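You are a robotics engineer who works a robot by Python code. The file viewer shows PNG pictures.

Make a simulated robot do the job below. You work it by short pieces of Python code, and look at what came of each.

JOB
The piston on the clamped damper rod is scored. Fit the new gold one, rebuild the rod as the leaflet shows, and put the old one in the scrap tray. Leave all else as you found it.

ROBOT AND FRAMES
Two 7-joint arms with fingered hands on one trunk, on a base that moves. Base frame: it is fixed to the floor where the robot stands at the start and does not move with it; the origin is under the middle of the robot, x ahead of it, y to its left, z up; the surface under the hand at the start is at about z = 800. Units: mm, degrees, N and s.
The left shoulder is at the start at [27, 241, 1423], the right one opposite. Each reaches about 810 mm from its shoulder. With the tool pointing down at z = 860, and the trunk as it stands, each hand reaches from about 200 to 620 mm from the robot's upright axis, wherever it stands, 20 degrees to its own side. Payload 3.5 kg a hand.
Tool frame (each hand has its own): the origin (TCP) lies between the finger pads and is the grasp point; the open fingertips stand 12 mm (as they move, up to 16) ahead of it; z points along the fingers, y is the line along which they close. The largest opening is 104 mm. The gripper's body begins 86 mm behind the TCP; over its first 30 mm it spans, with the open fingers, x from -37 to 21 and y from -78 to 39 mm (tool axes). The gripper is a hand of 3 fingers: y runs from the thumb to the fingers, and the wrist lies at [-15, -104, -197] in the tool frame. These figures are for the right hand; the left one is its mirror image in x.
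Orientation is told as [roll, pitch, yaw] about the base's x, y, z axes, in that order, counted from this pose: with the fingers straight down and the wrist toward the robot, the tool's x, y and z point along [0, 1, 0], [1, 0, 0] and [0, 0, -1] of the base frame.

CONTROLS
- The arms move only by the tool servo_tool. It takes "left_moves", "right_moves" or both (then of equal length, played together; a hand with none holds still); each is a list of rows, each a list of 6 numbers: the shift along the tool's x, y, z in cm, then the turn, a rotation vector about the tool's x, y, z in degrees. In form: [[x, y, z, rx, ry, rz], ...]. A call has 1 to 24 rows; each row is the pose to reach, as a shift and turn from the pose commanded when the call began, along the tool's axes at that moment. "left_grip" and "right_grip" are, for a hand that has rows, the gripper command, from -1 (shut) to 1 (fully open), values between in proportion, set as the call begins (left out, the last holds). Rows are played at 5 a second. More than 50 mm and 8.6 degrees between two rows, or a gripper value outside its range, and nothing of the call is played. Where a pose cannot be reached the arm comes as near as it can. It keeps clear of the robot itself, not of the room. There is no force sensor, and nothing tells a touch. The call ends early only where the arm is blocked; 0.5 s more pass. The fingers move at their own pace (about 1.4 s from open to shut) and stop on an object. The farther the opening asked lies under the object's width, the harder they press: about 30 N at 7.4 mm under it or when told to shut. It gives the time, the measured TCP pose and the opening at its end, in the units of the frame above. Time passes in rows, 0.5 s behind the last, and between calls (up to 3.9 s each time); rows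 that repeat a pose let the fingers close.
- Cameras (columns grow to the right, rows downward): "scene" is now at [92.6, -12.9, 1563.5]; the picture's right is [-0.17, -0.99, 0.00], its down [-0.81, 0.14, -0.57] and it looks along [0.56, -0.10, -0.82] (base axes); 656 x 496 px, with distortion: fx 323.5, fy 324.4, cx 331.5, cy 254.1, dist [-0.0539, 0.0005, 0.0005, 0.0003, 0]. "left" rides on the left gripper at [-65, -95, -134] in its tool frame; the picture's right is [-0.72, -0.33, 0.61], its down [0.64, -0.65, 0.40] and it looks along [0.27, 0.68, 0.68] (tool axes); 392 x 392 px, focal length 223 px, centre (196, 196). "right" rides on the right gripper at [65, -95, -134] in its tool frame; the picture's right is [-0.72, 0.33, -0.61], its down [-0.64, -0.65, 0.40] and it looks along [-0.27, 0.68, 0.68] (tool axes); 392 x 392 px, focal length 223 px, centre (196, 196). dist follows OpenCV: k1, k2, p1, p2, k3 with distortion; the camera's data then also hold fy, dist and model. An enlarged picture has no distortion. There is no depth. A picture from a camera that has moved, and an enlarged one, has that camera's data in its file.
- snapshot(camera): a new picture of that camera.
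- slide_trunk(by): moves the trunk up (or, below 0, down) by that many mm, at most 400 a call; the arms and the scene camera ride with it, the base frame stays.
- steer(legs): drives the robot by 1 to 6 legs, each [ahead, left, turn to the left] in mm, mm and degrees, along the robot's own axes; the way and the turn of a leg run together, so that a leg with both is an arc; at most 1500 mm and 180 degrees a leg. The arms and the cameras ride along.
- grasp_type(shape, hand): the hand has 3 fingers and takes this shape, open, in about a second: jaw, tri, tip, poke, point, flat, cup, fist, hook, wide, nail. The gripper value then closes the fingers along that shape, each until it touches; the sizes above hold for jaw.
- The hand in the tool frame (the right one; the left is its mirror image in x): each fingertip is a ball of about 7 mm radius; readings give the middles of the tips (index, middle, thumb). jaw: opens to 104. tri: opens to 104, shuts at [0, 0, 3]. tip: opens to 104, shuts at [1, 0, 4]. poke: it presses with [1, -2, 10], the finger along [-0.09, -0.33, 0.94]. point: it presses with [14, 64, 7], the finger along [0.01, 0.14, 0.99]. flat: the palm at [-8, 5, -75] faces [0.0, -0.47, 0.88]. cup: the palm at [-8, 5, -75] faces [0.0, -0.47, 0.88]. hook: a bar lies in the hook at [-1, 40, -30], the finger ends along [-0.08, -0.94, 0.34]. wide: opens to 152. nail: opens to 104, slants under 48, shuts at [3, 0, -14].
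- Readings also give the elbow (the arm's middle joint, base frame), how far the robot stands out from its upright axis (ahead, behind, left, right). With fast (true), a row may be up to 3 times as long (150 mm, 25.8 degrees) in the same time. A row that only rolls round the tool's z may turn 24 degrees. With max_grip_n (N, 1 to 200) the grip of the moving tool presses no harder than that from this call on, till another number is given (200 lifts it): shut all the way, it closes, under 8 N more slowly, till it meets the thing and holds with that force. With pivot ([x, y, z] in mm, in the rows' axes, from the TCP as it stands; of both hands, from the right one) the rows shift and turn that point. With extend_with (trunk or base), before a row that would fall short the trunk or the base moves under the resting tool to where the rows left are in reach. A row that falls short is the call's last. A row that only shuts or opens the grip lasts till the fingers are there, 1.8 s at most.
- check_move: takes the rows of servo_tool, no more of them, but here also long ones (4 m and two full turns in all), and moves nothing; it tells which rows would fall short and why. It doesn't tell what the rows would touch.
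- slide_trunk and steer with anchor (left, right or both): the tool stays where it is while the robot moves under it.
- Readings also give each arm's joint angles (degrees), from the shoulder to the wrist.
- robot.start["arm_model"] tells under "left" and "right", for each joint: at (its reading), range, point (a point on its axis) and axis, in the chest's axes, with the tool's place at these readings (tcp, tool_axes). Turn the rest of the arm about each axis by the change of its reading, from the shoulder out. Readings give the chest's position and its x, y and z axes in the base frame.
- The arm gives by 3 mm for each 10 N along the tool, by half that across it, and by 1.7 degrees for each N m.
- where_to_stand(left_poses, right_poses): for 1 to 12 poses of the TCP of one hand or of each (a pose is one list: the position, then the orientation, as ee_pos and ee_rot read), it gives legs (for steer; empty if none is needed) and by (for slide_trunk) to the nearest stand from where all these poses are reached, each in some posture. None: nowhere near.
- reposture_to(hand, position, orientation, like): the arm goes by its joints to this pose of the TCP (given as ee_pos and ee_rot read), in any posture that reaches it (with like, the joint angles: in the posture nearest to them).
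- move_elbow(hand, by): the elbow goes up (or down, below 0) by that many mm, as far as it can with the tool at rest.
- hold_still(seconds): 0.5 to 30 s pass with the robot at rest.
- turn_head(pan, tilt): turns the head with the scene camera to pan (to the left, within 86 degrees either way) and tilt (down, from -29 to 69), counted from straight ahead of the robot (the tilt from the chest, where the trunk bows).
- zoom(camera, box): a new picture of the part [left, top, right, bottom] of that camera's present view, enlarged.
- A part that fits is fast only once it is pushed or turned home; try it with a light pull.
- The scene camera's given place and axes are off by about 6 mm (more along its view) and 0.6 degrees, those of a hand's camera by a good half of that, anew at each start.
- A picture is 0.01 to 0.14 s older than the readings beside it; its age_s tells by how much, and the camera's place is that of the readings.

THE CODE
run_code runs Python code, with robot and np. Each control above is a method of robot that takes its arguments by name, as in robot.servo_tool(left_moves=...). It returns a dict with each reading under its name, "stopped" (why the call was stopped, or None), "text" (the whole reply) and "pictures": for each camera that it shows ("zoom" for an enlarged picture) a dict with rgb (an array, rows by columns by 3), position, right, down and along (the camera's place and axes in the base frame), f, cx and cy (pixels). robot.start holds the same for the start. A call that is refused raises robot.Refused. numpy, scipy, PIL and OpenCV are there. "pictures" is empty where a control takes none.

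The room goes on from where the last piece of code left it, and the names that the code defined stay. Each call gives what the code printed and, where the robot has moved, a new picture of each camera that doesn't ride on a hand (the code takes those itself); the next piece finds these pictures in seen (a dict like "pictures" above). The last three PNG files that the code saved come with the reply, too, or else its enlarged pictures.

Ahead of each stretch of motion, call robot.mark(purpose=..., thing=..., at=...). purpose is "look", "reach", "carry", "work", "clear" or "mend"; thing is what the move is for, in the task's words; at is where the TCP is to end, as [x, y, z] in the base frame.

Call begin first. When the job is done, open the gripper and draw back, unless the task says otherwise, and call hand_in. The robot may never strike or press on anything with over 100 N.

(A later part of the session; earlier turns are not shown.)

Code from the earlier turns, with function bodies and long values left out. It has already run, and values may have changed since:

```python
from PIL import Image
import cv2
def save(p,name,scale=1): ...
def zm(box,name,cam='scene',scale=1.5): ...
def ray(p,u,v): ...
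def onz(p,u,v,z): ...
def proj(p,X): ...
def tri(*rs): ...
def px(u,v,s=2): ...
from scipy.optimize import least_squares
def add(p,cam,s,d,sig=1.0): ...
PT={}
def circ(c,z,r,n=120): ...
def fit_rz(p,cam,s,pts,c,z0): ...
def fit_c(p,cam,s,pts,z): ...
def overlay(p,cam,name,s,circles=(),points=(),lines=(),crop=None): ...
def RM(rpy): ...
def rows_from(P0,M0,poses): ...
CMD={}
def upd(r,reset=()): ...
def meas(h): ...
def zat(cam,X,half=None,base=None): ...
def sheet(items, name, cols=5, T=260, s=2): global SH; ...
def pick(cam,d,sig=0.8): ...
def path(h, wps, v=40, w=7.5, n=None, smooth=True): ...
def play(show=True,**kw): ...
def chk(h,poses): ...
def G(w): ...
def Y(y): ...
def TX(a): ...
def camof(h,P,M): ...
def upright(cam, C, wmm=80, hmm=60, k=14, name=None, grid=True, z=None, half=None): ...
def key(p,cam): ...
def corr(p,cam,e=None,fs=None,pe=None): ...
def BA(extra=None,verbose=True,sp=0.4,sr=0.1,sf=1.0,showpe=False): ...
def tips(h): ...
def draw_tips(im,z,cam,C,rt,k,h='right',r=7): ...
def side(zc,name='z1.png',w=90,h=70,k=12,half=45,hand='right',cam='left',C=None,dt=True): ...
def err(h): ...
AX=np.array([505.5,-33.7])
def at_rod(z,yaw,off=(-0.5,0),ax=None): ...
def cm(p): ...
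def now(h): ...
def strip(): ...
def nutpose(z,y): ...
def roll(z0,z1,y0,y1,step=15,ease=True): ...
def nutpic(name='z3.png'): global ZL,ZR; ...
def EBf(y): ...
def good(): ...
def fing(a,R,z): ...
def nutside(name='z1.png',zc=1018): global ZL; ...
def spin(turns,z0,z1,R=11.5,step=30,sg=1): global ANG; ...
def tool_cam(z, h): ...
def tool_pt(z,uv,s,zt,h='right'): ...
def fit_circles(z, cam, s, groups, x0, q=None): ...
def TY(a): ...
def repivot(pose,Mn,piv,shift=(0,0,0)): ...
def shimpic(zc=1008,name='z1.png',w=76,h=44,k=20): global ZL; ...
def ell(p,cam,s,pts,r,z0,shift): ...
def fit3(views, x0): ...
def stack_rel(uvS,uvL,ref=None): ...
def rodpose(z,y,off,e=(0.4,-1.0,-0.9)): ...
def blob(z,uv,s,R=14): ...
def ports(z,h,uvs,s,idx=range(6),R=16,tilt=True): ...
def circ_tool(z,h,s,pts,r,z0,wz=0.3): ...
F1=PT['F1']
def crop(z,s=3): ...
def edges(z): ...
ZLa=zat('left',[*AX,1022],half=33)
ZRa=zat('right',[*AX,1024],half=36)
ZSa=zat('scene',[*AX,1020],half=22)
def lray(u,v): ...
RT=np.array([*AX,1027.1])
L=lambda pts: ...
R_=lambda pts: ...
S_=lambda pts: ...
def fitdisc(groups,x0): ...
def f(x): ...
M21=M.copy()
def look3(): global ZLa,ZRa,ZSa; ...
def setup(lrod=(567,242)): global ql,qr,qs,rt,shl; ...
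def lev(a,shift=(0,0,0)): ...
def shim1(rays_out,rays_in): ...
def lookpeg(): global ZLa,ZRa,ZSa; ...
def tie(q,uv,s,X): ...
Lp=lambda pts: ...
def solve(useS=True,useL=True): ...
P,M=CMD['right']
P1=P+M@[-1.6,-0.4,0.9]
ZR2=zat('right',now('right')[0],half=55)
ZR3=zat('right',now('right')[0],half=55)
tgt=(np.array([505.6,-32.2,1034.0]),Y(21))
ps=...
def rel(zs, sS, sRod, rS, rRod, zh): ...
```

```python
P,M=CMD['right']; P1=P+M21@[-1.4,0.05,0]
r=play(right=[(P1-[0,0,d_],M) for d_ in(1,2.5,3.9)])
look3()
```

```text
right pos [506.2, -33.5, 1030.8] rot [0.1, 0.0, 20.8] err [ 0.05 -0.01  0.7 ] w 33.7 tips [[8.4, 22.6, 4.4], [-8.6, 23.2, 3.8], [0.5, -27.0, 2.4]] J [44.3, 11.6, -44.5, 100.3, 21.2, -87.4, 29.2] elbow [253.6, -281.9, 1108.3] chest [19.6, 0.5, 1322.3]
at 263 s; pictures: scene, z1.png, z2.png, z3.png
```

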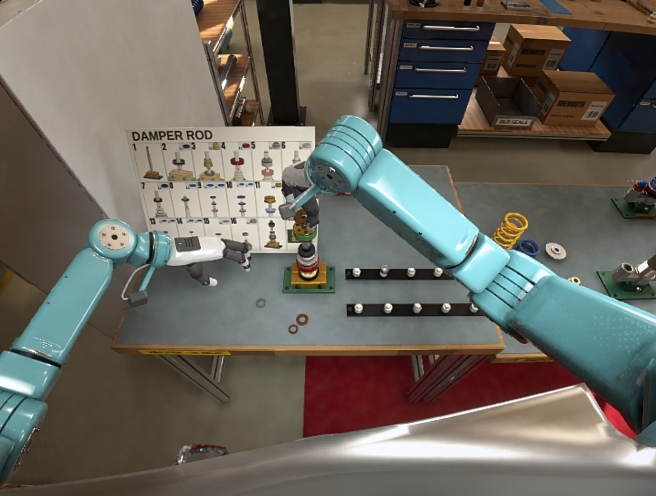

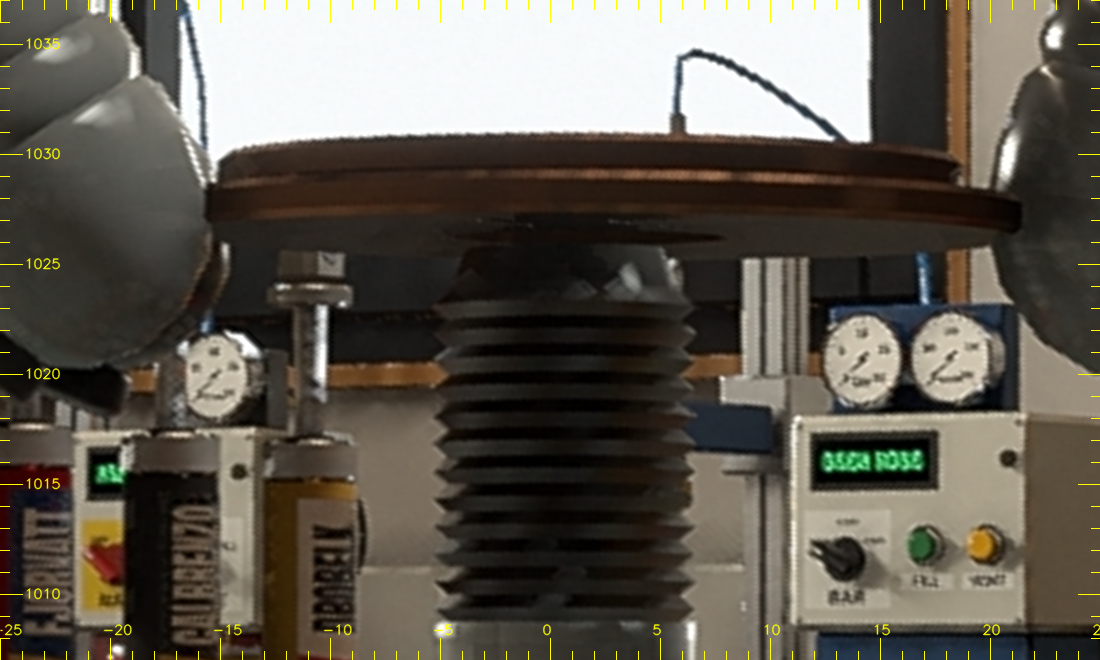

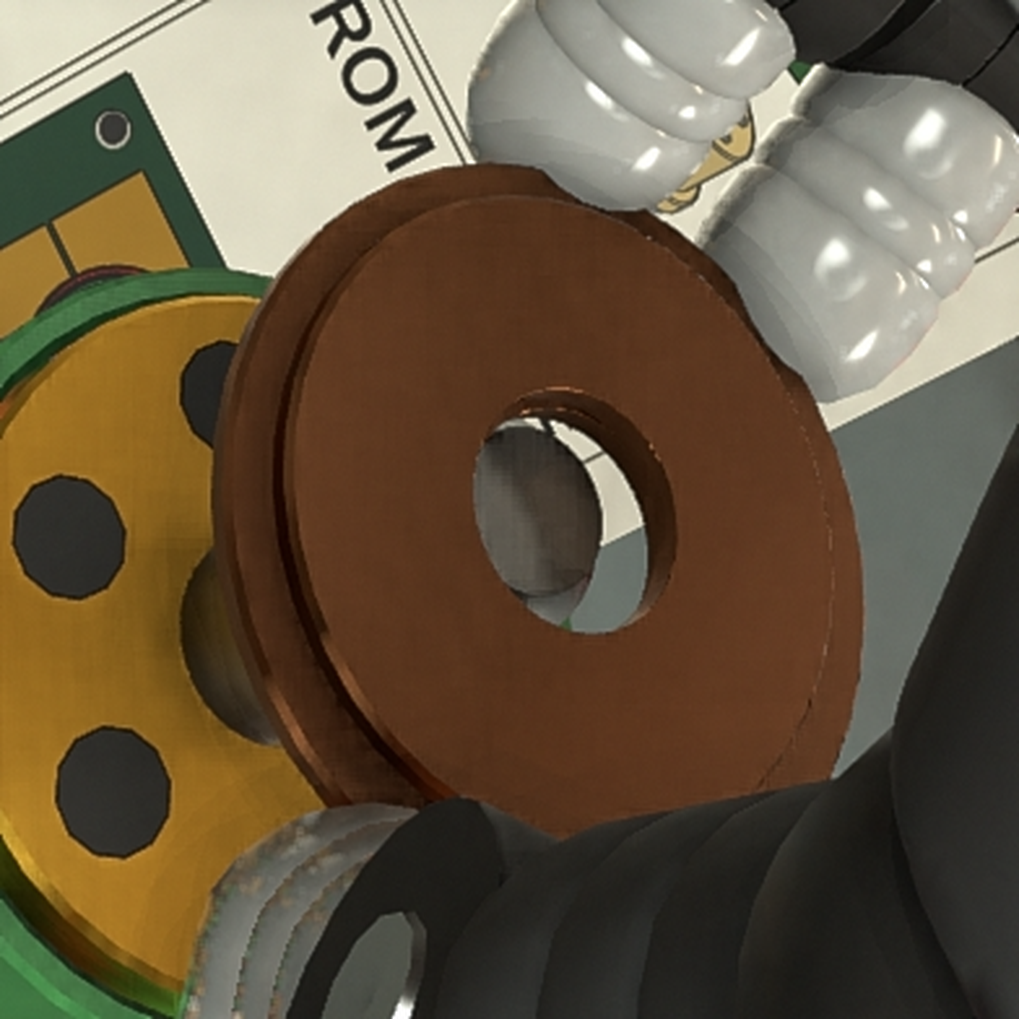

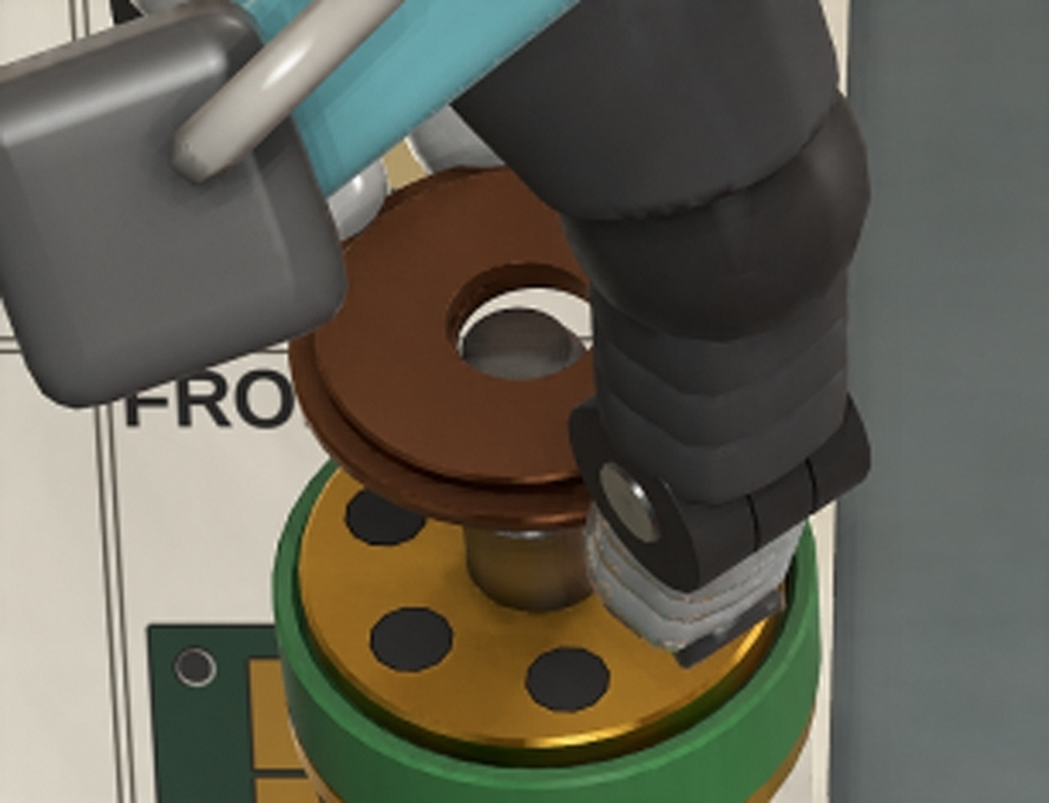

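```python
SROD=[([(461,346),(475,321),(518,308),(555,318),(573,347)],0,4.3)]
rel(None,[([(446,322),(526,262),(526,379),(468,282),(470,360),(573,369)],0,6.3),([(315,325),(518,483),(378,432),(358,228)],0,16.7)],SROD,
    [([(472,490),(677,530),(556,387),(594,633),(504,414),(634,424),(509,584),(654,604)],0,6.3)],
    [([(520,426),(568,447),(602,520),(588,575),(550,594),(490,437)],0,4.3)],0.3+3.5)
```

```text
scene [-0.45 -0.97] res 0.63 0.33
right [-0.42 -0.89] res 0.19 0.14
at 263 s; pictures: none, as the robot has not moved
```

```python
P,M=CMD['right']; P1=P+M21@[0.3,0.85,0]
r=play(right=[(P1-[0,0,d_],M) for d_ in(0.7,1.5)])
look3()
```

```text
right pos [507.3, -33.6, 1029.5] rot [0.0, 0.1, 20.8] err [ 0.47 -0.7   0.9 ] w 33.7 tips [[8.4, 22.6, 4.4], [-8.6, 23.2, 3.8], [0.5, -27.0, 2.4]] J [44.3, 11.4, -44.6, 99.9, 21.1, -87.1, 29.1] elbow [251.9, -279.9, 1107.6] chest [19.6, 0.5, 1322.3]
at 264 s; pictures: scene, z1.png, z2.png, z3.png
```

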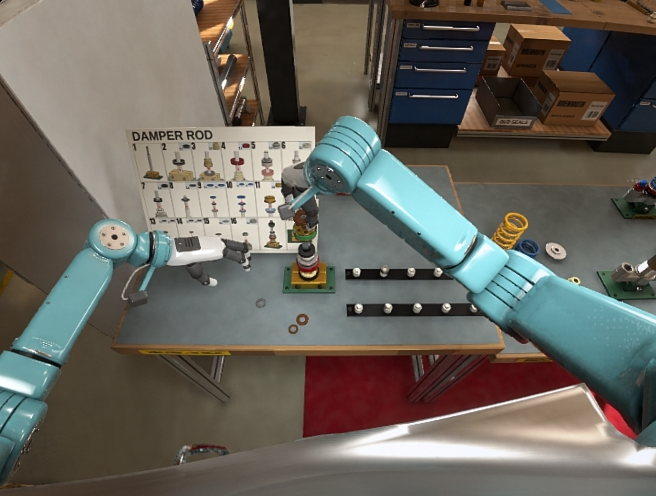

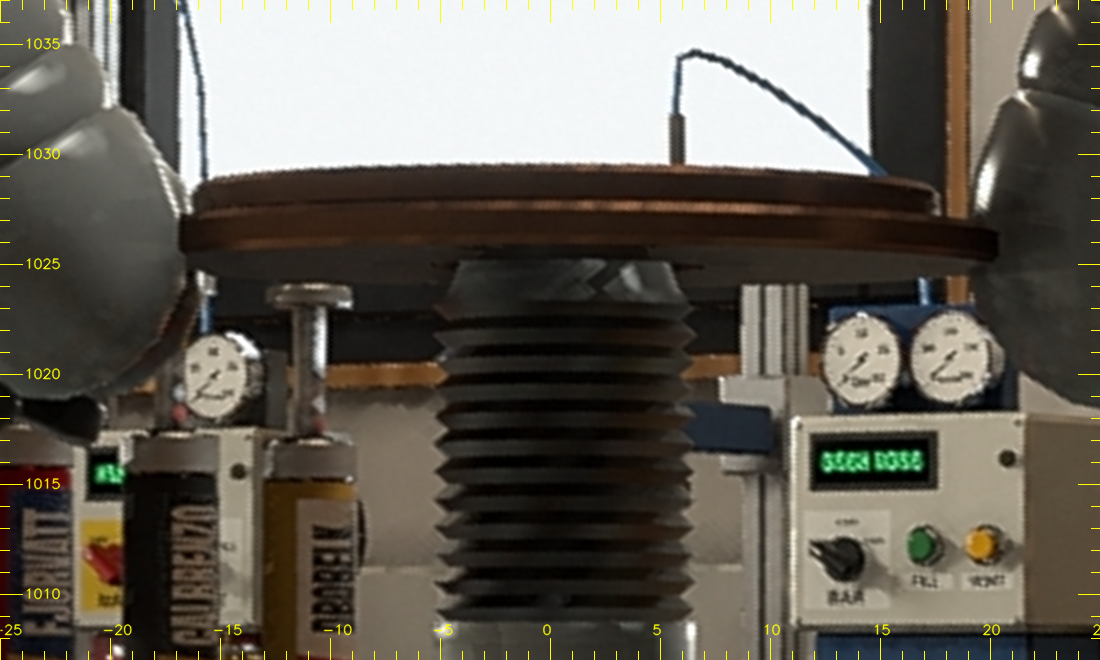

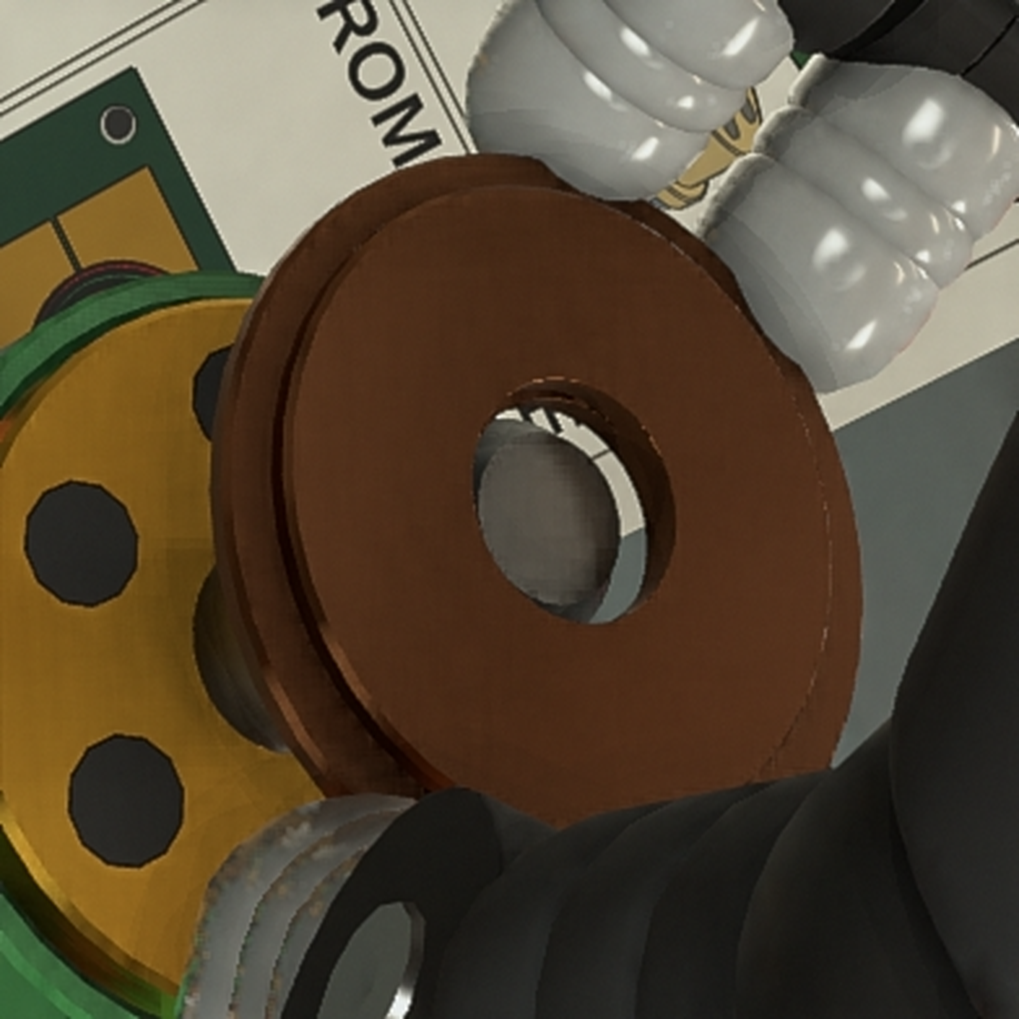

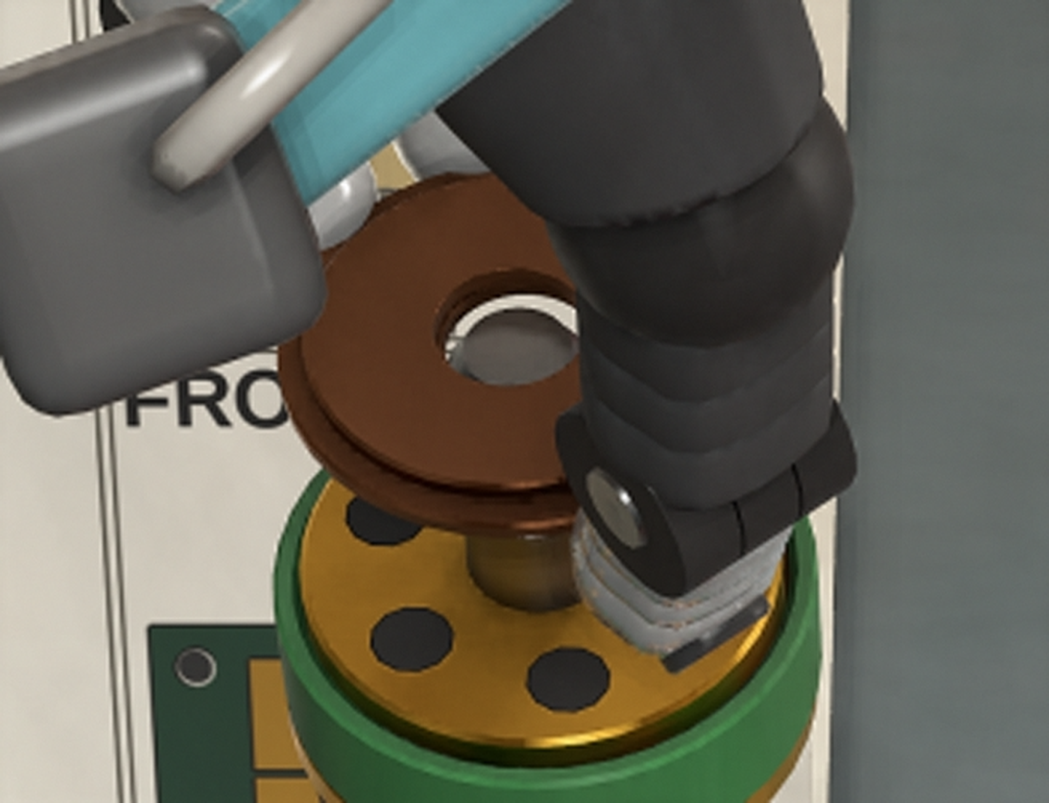

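```python
P,M=CMD['right']; P1=P+M21@[-0.05,0,0]-[0,0,1.0]
r=play(right=[(P1,M)],show=False)
a=upright('left',[*PT['rod'][:2],1022],50,30,22,half=33)[0]; Image.fromarray(a).save('z2.png')
ZRa=zat('right',[*AX,1024],half=36); save(ZRa,'z3.png',2.6)
```

```text
at 264 s; pictures: scene, z2.png, z3.png
```

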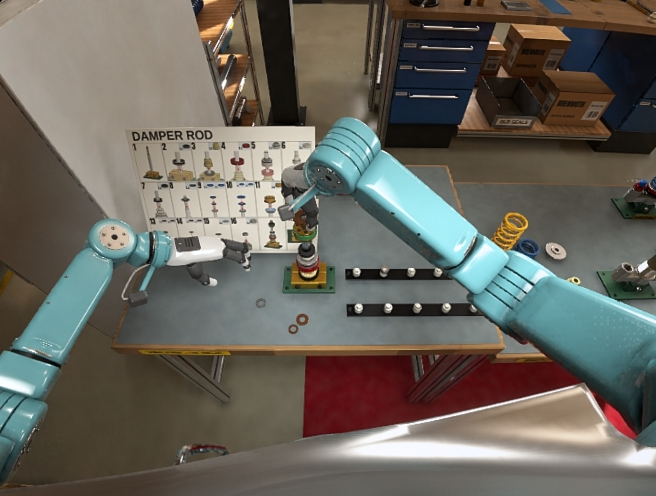

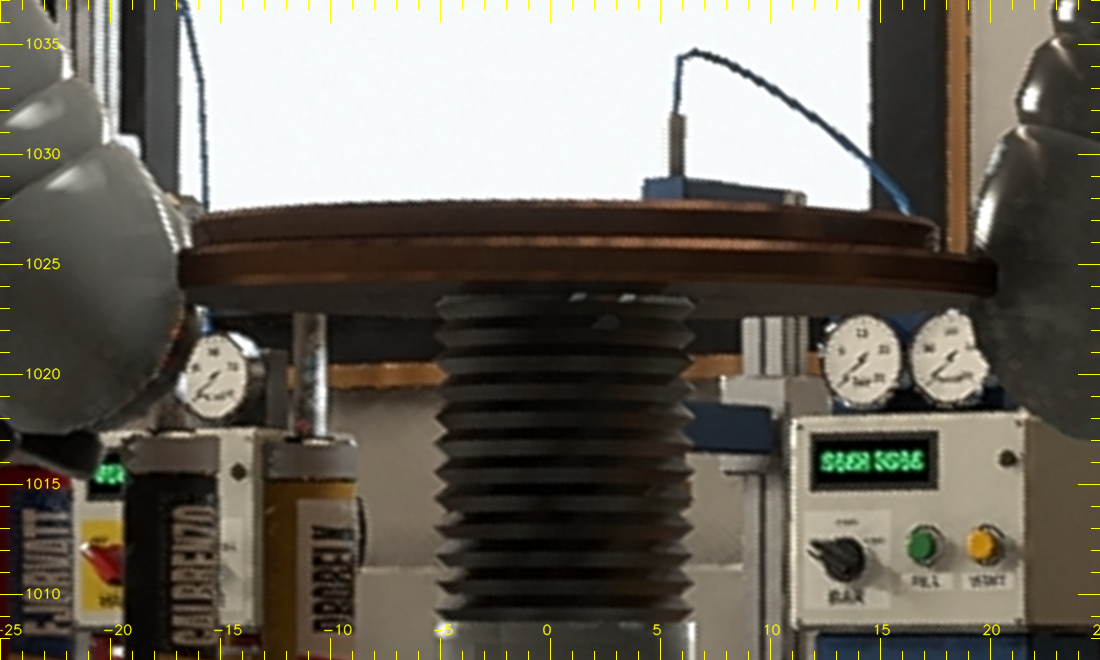

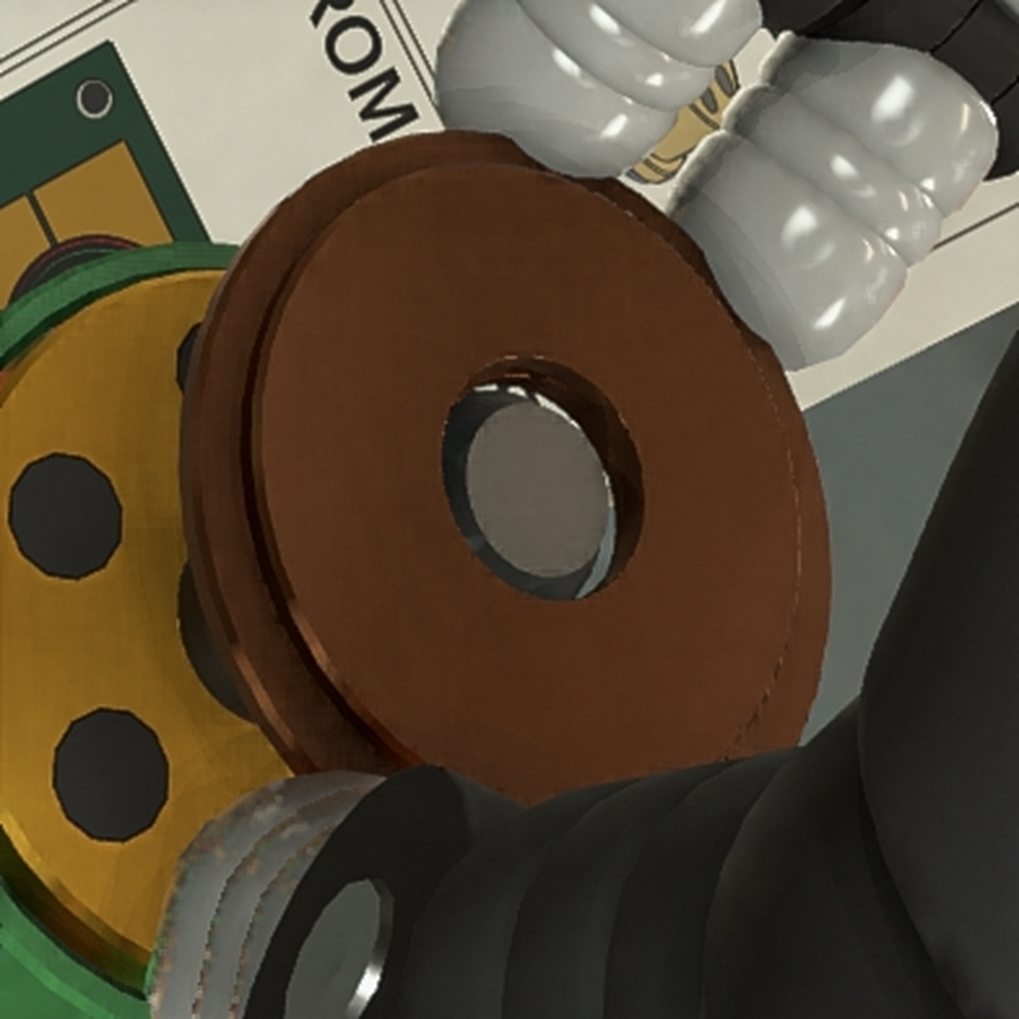

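```python
P,M=CMD['right']; PAIR_REL=(P.copy(),M.copy())
robot.mark(purpose='clear',thing='two large brown shims',at=P.round(0).tolist())
r=play(right=[(P,M)]*2,right_grip=G(56))
side(1012,'z1.png',w=76,h=44,k=14,dt=False)
ZRa=zat('right',[*AX,1010],half=45); save(ZRa,'z2.png',2.4)
s=robot.snapshot(camera='scene')['pictures']['scene']; ZP=zm([240,285,325,345],'z3.png',scale=1.7)
```

```text
right pos [507.4, -33.4, 1028.0] rot [0.0, 0.0, 20.8] err [ 0.55 -0.45  0.4 ] w 54.1 tips [[8.6, 35.8, 4.8], [-8.5, 34.9, 4.0], [-0.7, -36.2, 2.3]] J [44.2, 11.4, -44.7, 99.8, 21.0, -86.9, 29.1] elbow [251.1, -279.8, 1111.1] chest [19.6, 0.5, 1322.3]
at 266 s; pictures: scene, z1.png, z2.png, z3.png
```

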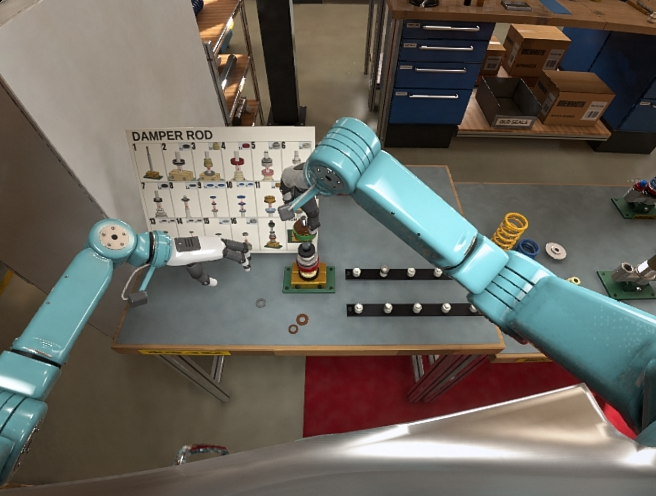

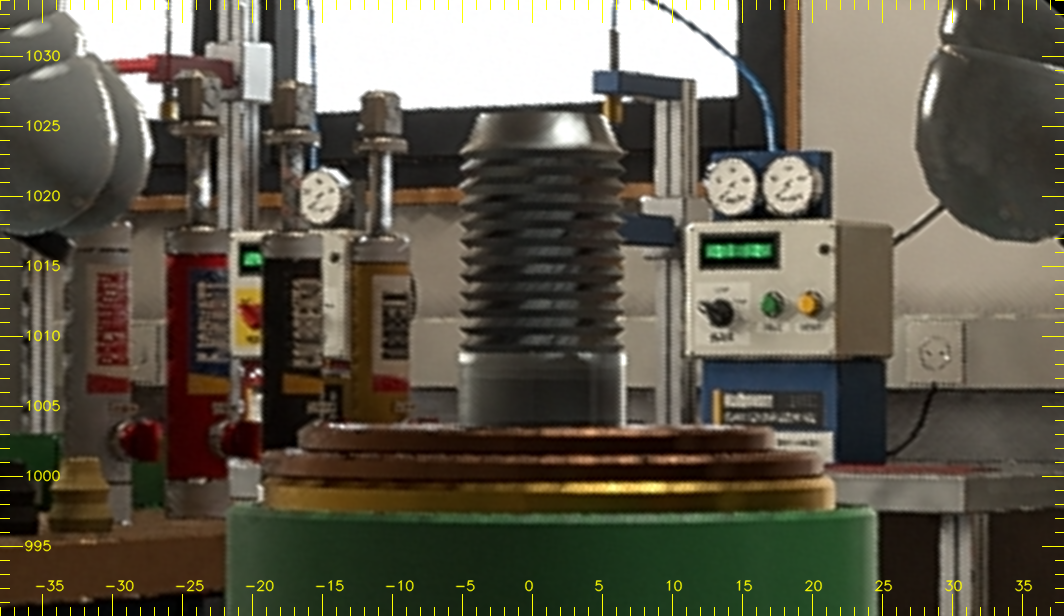

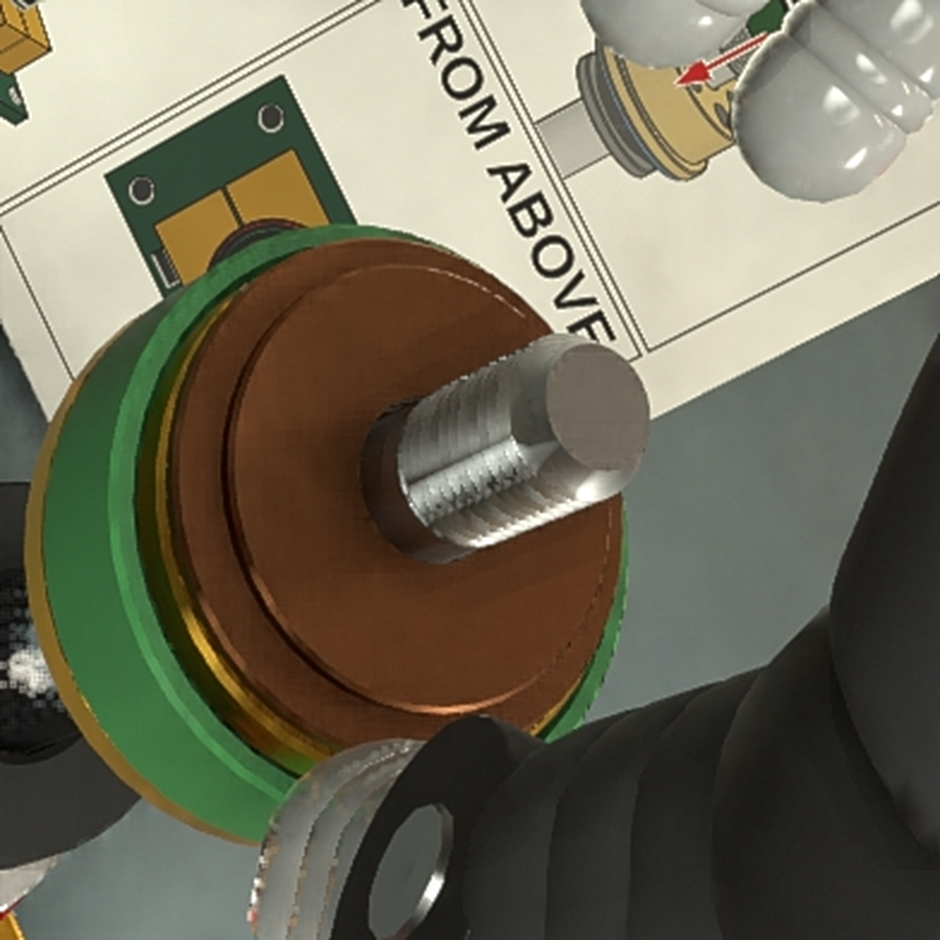

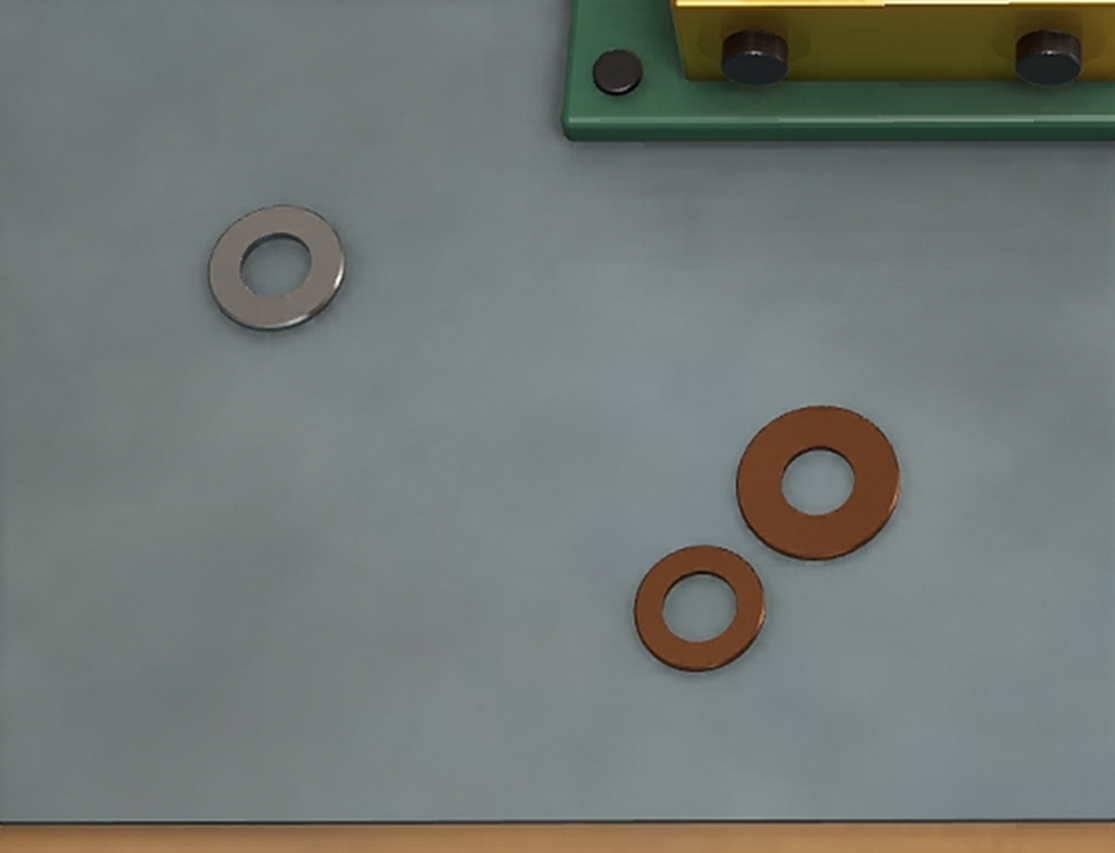

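```python
q=corr(ZP,'scene')
for nm,uv in[('s3',(818,481)),('s4',(700,607)),('w',(276,265))]: print(nm,onz(q,*px(*uv,1.7),802.5))
ZLq=zat('left',[395,10,802],half=62); save(ZLq,'z1.png',2.6)
print(ZLq is not None, proj(corr(ZLq,'left'),[onz(q,*px(*uv,1.7),802.5) for uv in[(818,481),(700,607),(276,265)]])*2.6)
save(robot.snapshot(camera='left')['pictures']['left'],'z2.png',2)
```

```text
s3 [407.46  -3.1  802.5 ]
s4 [388.36  19.17 802.5 ]
w [464.44  86.07 802.5 ]
True [[ 394.86  505.09]
 [ 579.98  518.14]
 [ 195.94 1119.2 ]]
at 266 s; pictures: z1.png, z2.png
```

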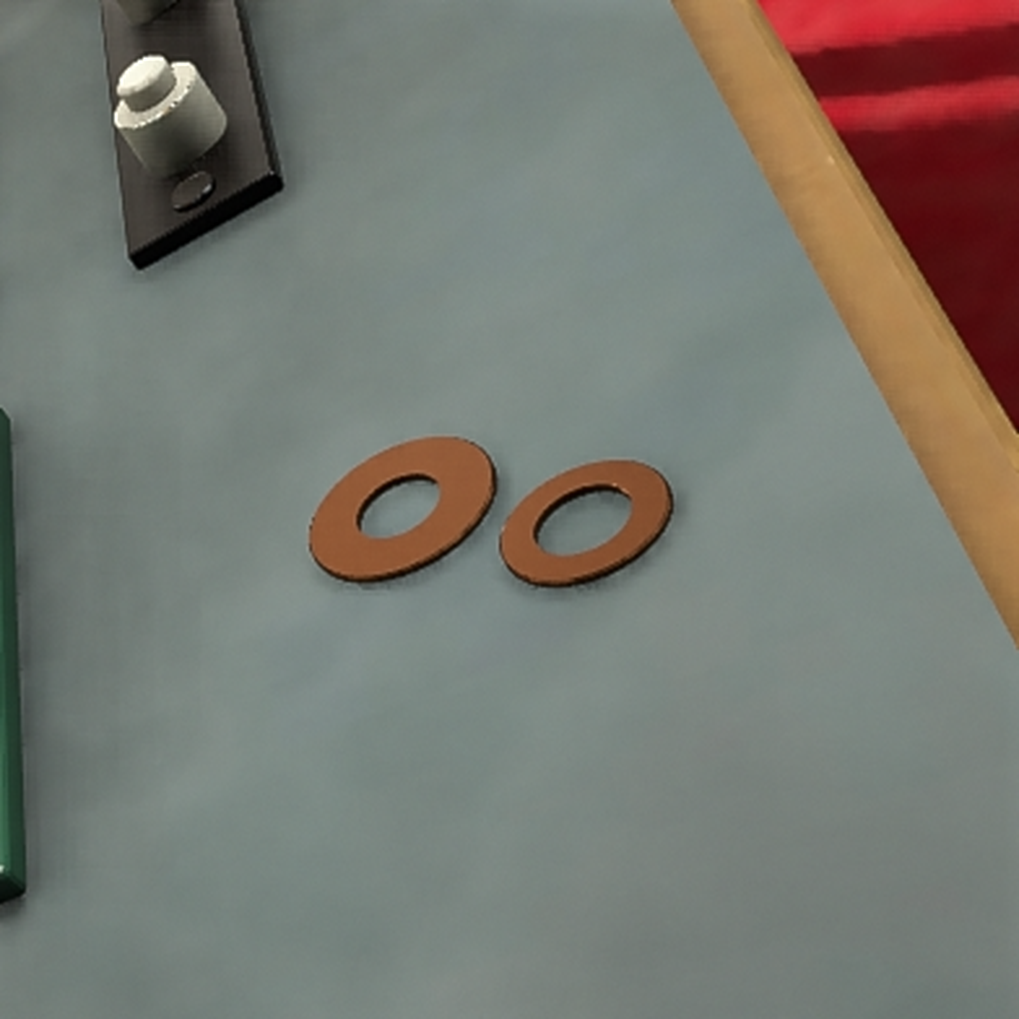

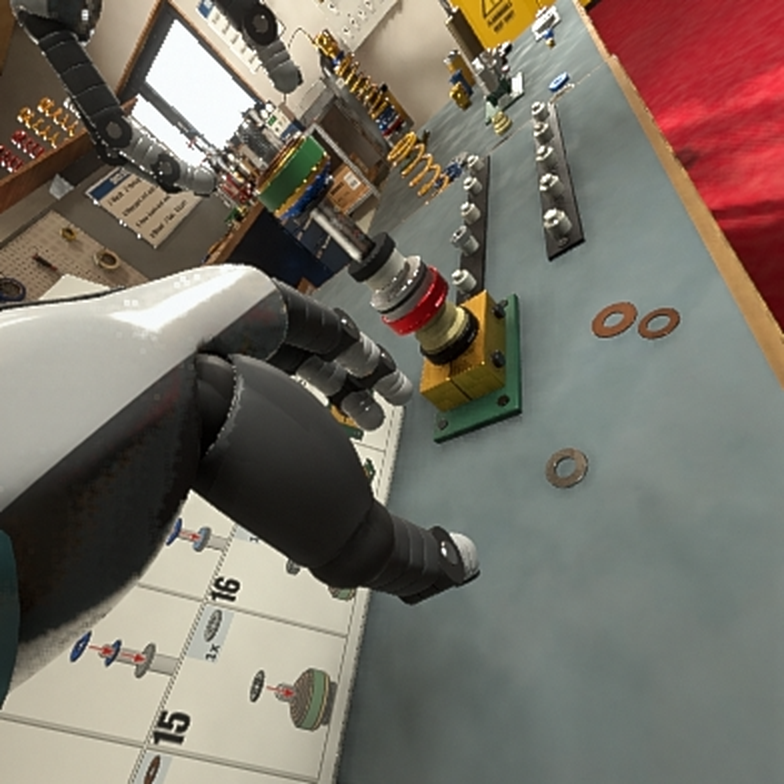

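```python
ql=corr(ZLq,'left'); o,d=ray(ql,*px(143,76,2.6)); N1=PT['N1']; sh=(o+d*((N1-o)@d))-N1; print('tie',sh)
S3,e=tri(ray(q,*px(818,481,1.7)),(lambda r:(r[0]-sh*0.6,r[1]))(ray(ql,*px(398,506,2.6)))); print(S3,e)
S4,e=tri(ray(q,*px(700,607,1.7)),(lambda r:(r[0]-sh*0.6,r[1]))(ray(ql,*px(582,519,2.6)))); print(S4,e)
sl=robot.snapshot(camera='left')['pictures']['left']
WS,e=tri(ray(q,*px(276,265,1.7)),ray(corr(sl,'left'),*px(566,468,2))); print(WS,e)
P,M=CMD['right']; M3=Y(32)
robot.mark(purpose='mend',thing='28 mm brown shim',at=[round(S3[0]),round(S3[1]),797])
ps=path('right',[(P+[-8,0,16],M),([440,-18,1025],Y(25)),([S3[0],S3[1],880],M3)],v=42); print(np.array([p for p,_ in ps]).round(0))
r=play(right=ps,show=False)
r=robot.grasp_type(shape='nail',hand='right'); upd(r)
tg=np.array([S3[0],S3[1],808.])-M3@[2.5,-0.5,0]
r=play(right=path('right',[(tg,M3)],n=7),right_grip=G(38))
def looktab(X):
    global ZLa,ZRa,ZSa
    ZLa=zat('left',X,half=33); save(ZLa,'z1.png',2.6)
    ZRa=zat('right',X,half=45); save(ZRa,'z2.png',2.6)
    ZSa=zat('scene',X,half=22); save(ZSa,'z3.png',1.6)
looktab(S3+[0,0,6])
```

```text
tie [-0.62  0.63 -1.31]
[407.38  -3.17 803.16] [0.210225605461469, 0.2102256054613945]
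[388.36  19.03 803.19] [0.2925410187847751, 0.29254101878480426]
[463.75  86.07 802.9 ] [0.42602976828143513, 0.4260297682816398]
[[ 503.  -33. 1040.]
 [ 477.  -29. 1040.]
 [ 441.  -18. 1026.]
 [ 428.  -13. 1006.]
 [ 417.   -8.  975.]
 [ 410.   -5.  935.]
 [ 408.   -3.  895.]
 [ 407.   -3.  880.]]
right pos [411.4, -5.1, 810.2] rot [-0.1, 0.0, 31.9] err [ 2.27 -0.08  2.2 ] w 39.9 tips [[1.2, 25.7, -13.6], [-8.4, -4.6, -47.5], [1.2, -26.5, -15.3]] J [24.2, 14.3, -59.0, 86.8, 8.2, -52.8, 29.1] elbow [159.9, -289.9, 1048.7] chest [19.6, 0.5, 1322.4]
at 271 s; pictures: scene, z1.png, z2.png, z3.png
```

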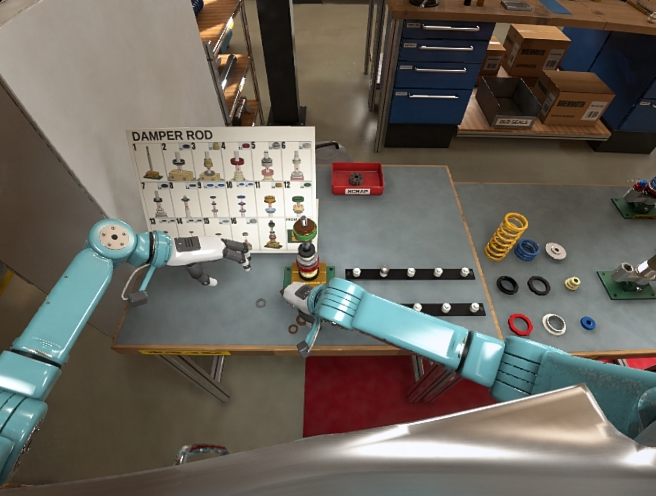

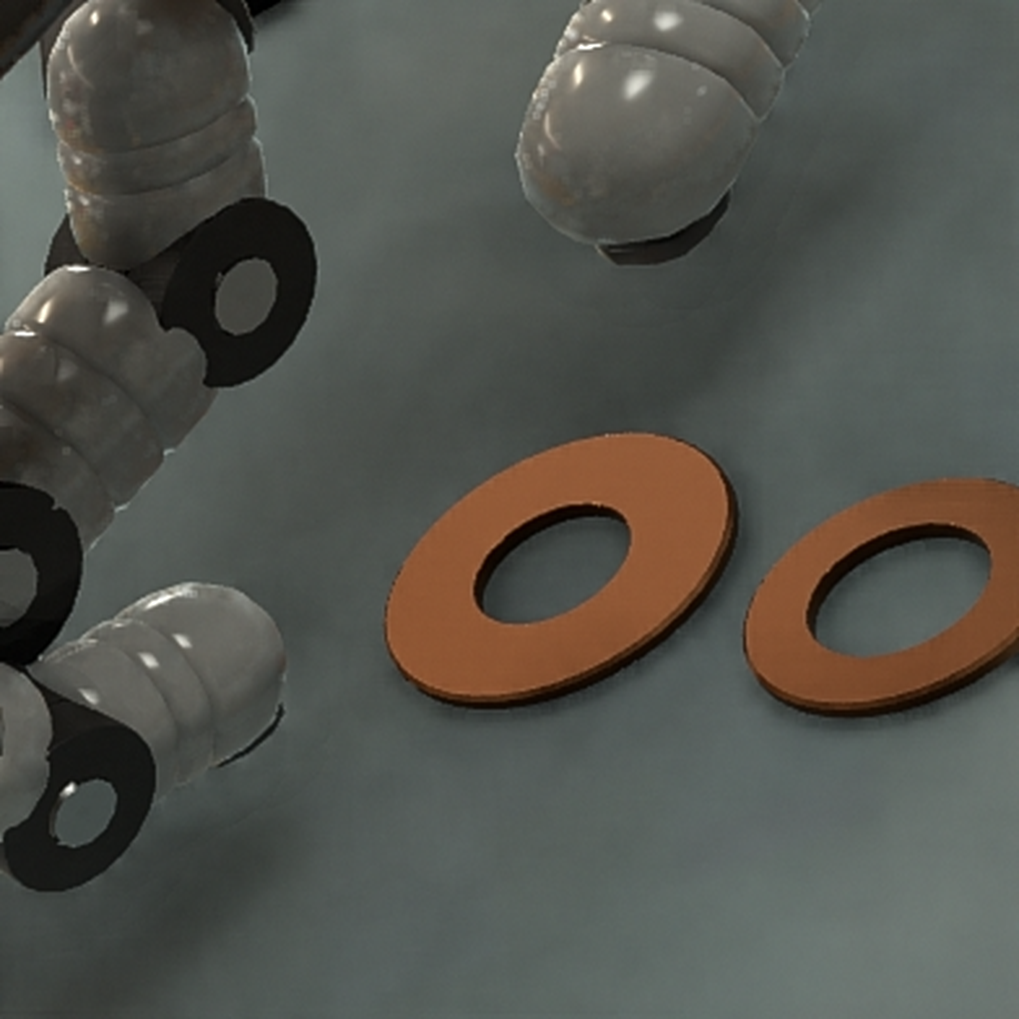

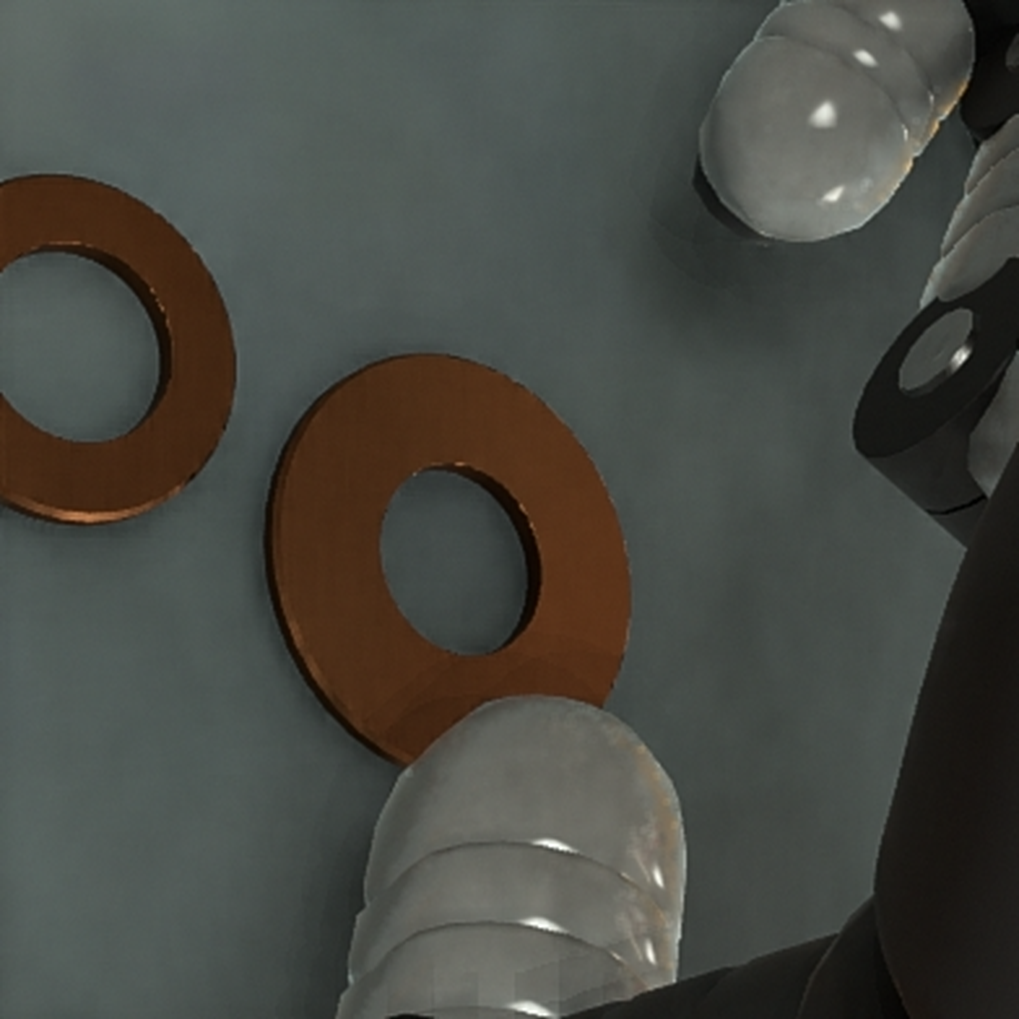

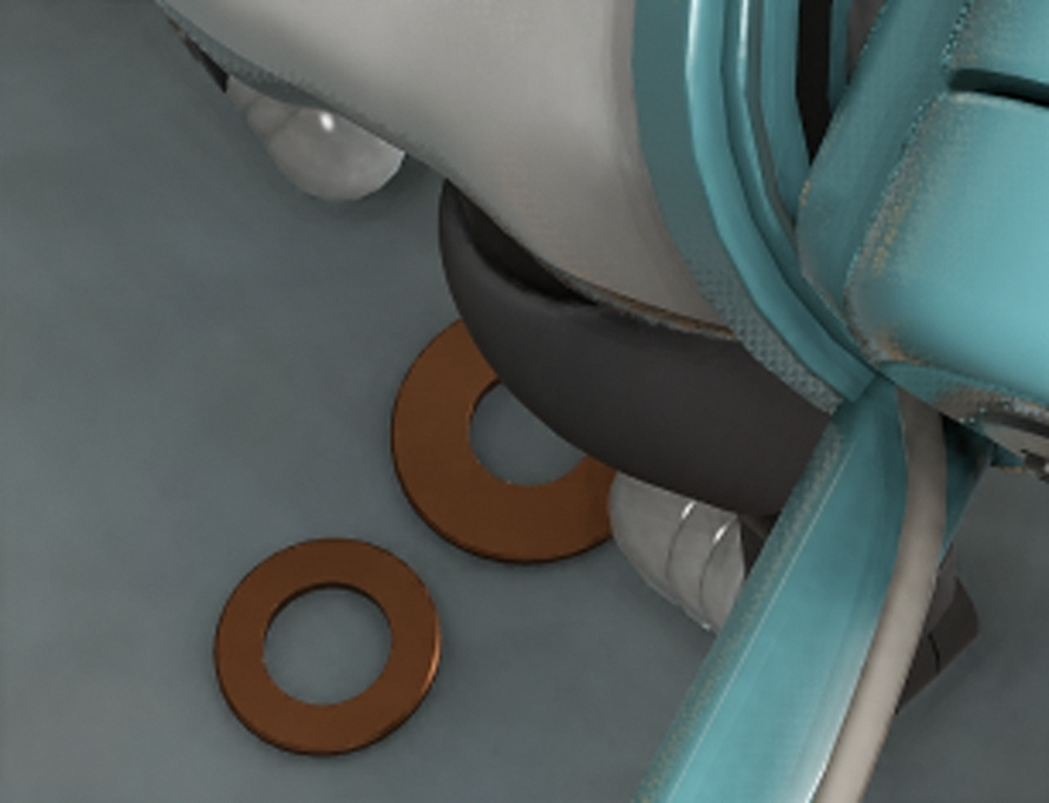

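```python
def relsolve(w,balls,T0,W0,h='right',zs=None):
    # w: {cam:(u,v)}, balls: {cam:{k:(u,v)}}; gives the part's centre and the two tips in the tool frame
    Pn,Mn=now(h); Z=zs or {'left':(ZLa,2.6),'right':(ZRa,2.6),'scene':(ZSa,1.6)}
    Q={c:(tool_cam(z,h) if c==h else corr(z,c)) for c,(z,s) in Z.items()}; T0=np.array(T0,float)
    def f(x):
        W=x[:3]; B=x[3:].reshape(-1,3); out=[]; wd=lambda X:Pn+Mn@X
        for c in w:
            s=Z[c][1]; k_=0.35 if c!='scene' else 0.5
            if c==h:
                out+=list(k_*(proj(Q[c],W)-px(*w[c],s)))
                for k,uv in balls.get(c,{}).items(): out+=list(k_*(proj(Q[c],B[k])-px(*uv,s)))
            else:
                for k,uv in balls.get(c,{}).items(): out+=list(k_*((proj(Q[c],wd(B[k]))-proj(Q[c],wd(W)))-(np.array(px(*uv,s))-px(*w[c],s))))
        return out+list((B-T0).ravel()*0.7)
    so=least_squares(f,np.r_[W0,T0.ravel()]); return so.x[:3].round(2),so.x[3:].reshape(-1,3).round(2),np.abs(so.fun).max().round(2)
T0=[[1.2,25.7,-13.8],[1.2,-26.5,-15.0]]
print(relsolve({'right':(461,559),'left':(552,563),'scene':(530,427)},{'right':{0:(805,139),1:(532,848)},'left':{0:(203,668),1:(623,143)},'scene':{0:(337,130),1:(681,510)}},T0,[0,0,7]))
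print(relsolve({'right':(461,559),'left':(552,563)},{'right':{0:(805,139),1:(532,848)},'left':{0:(203,668),1:(623,143)}},T0,[0,0,7]))
Pn,Mn=now('right'); print('by readings',Mn.T@(S3-Pn))
```

```text
(array([ 2.34, -2.17,  7.09]), array([[  1.77,  26.48, -14.18],
       [  1.76, -26.89, -15.03]]), np.float64(1.24))
(array([ 2.53, -1.99,  6.95]), array([[  2.08,  26.37, -14.17],
       [  1.37, -26.87, -14.81]]), np.float64(0.69))
by readings [ 3.92 -1.34  6.09]
at 271 s; pictures: none, as the robot has not moved
```

```python
P,M=CMD['right']; P1=P+M@[0.3,-1.7,0]
r=play(right=[(P1-[0,0,d_],M) for d_ in(4,10,14,16.2)])
Z0=zat('left',S3+[0,0,6],half=33)
P2=CMD['right'][0]
r=play(right=[(P2,M)]*5,right_grip=-1,max_grip_n=5)
looktab(S3+[0,0,6]); 
Image.fromarray(np.hstack([cv2.resize(Z0['rgb'],(700,700),interpolation=cv2.INTER_CUBIC),cv2.resize(ZLa['rgb'],(700,700),interpolation=cv2.INTER_CUBIC)])).save('z1.png')
```

```text
right pos [410.5, -3.8, 793.5] rot [0.0, -0.4, 32.1] err [2.97 1.87 1.7 ] w 38.6 tips [[1.2, 25.7, -13.6], [-8.4, -4.6, -47.5], [1.2, -26.5, -15.3]] J [23.6, 13.5, -59.1, 83.4, 7.3, -49.5, 29.1] elbow [159.0, -288.6, 1048.5] chest [19.5, 0.5, 1322.4]
right pos [409.6, -4.5, 793.2] rot [0.0, -0.3, 32.1] err [2.07 1.17 1.4 ] w 22.0 tips [[2.6, 16.3, -14.1], [-8.2, -4.1, -50.9], [2.3, -20.5, -14.8]] J [23.5, 13.6, -59.1, 83.6, 7.3, -49.8, 29.1] elbow [157.2, -288.1, 1045.3] chest [19.3, 0.3, 1322.4]
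at 274 s; pictures: scene, z2.png, z3.png, z1.png
```

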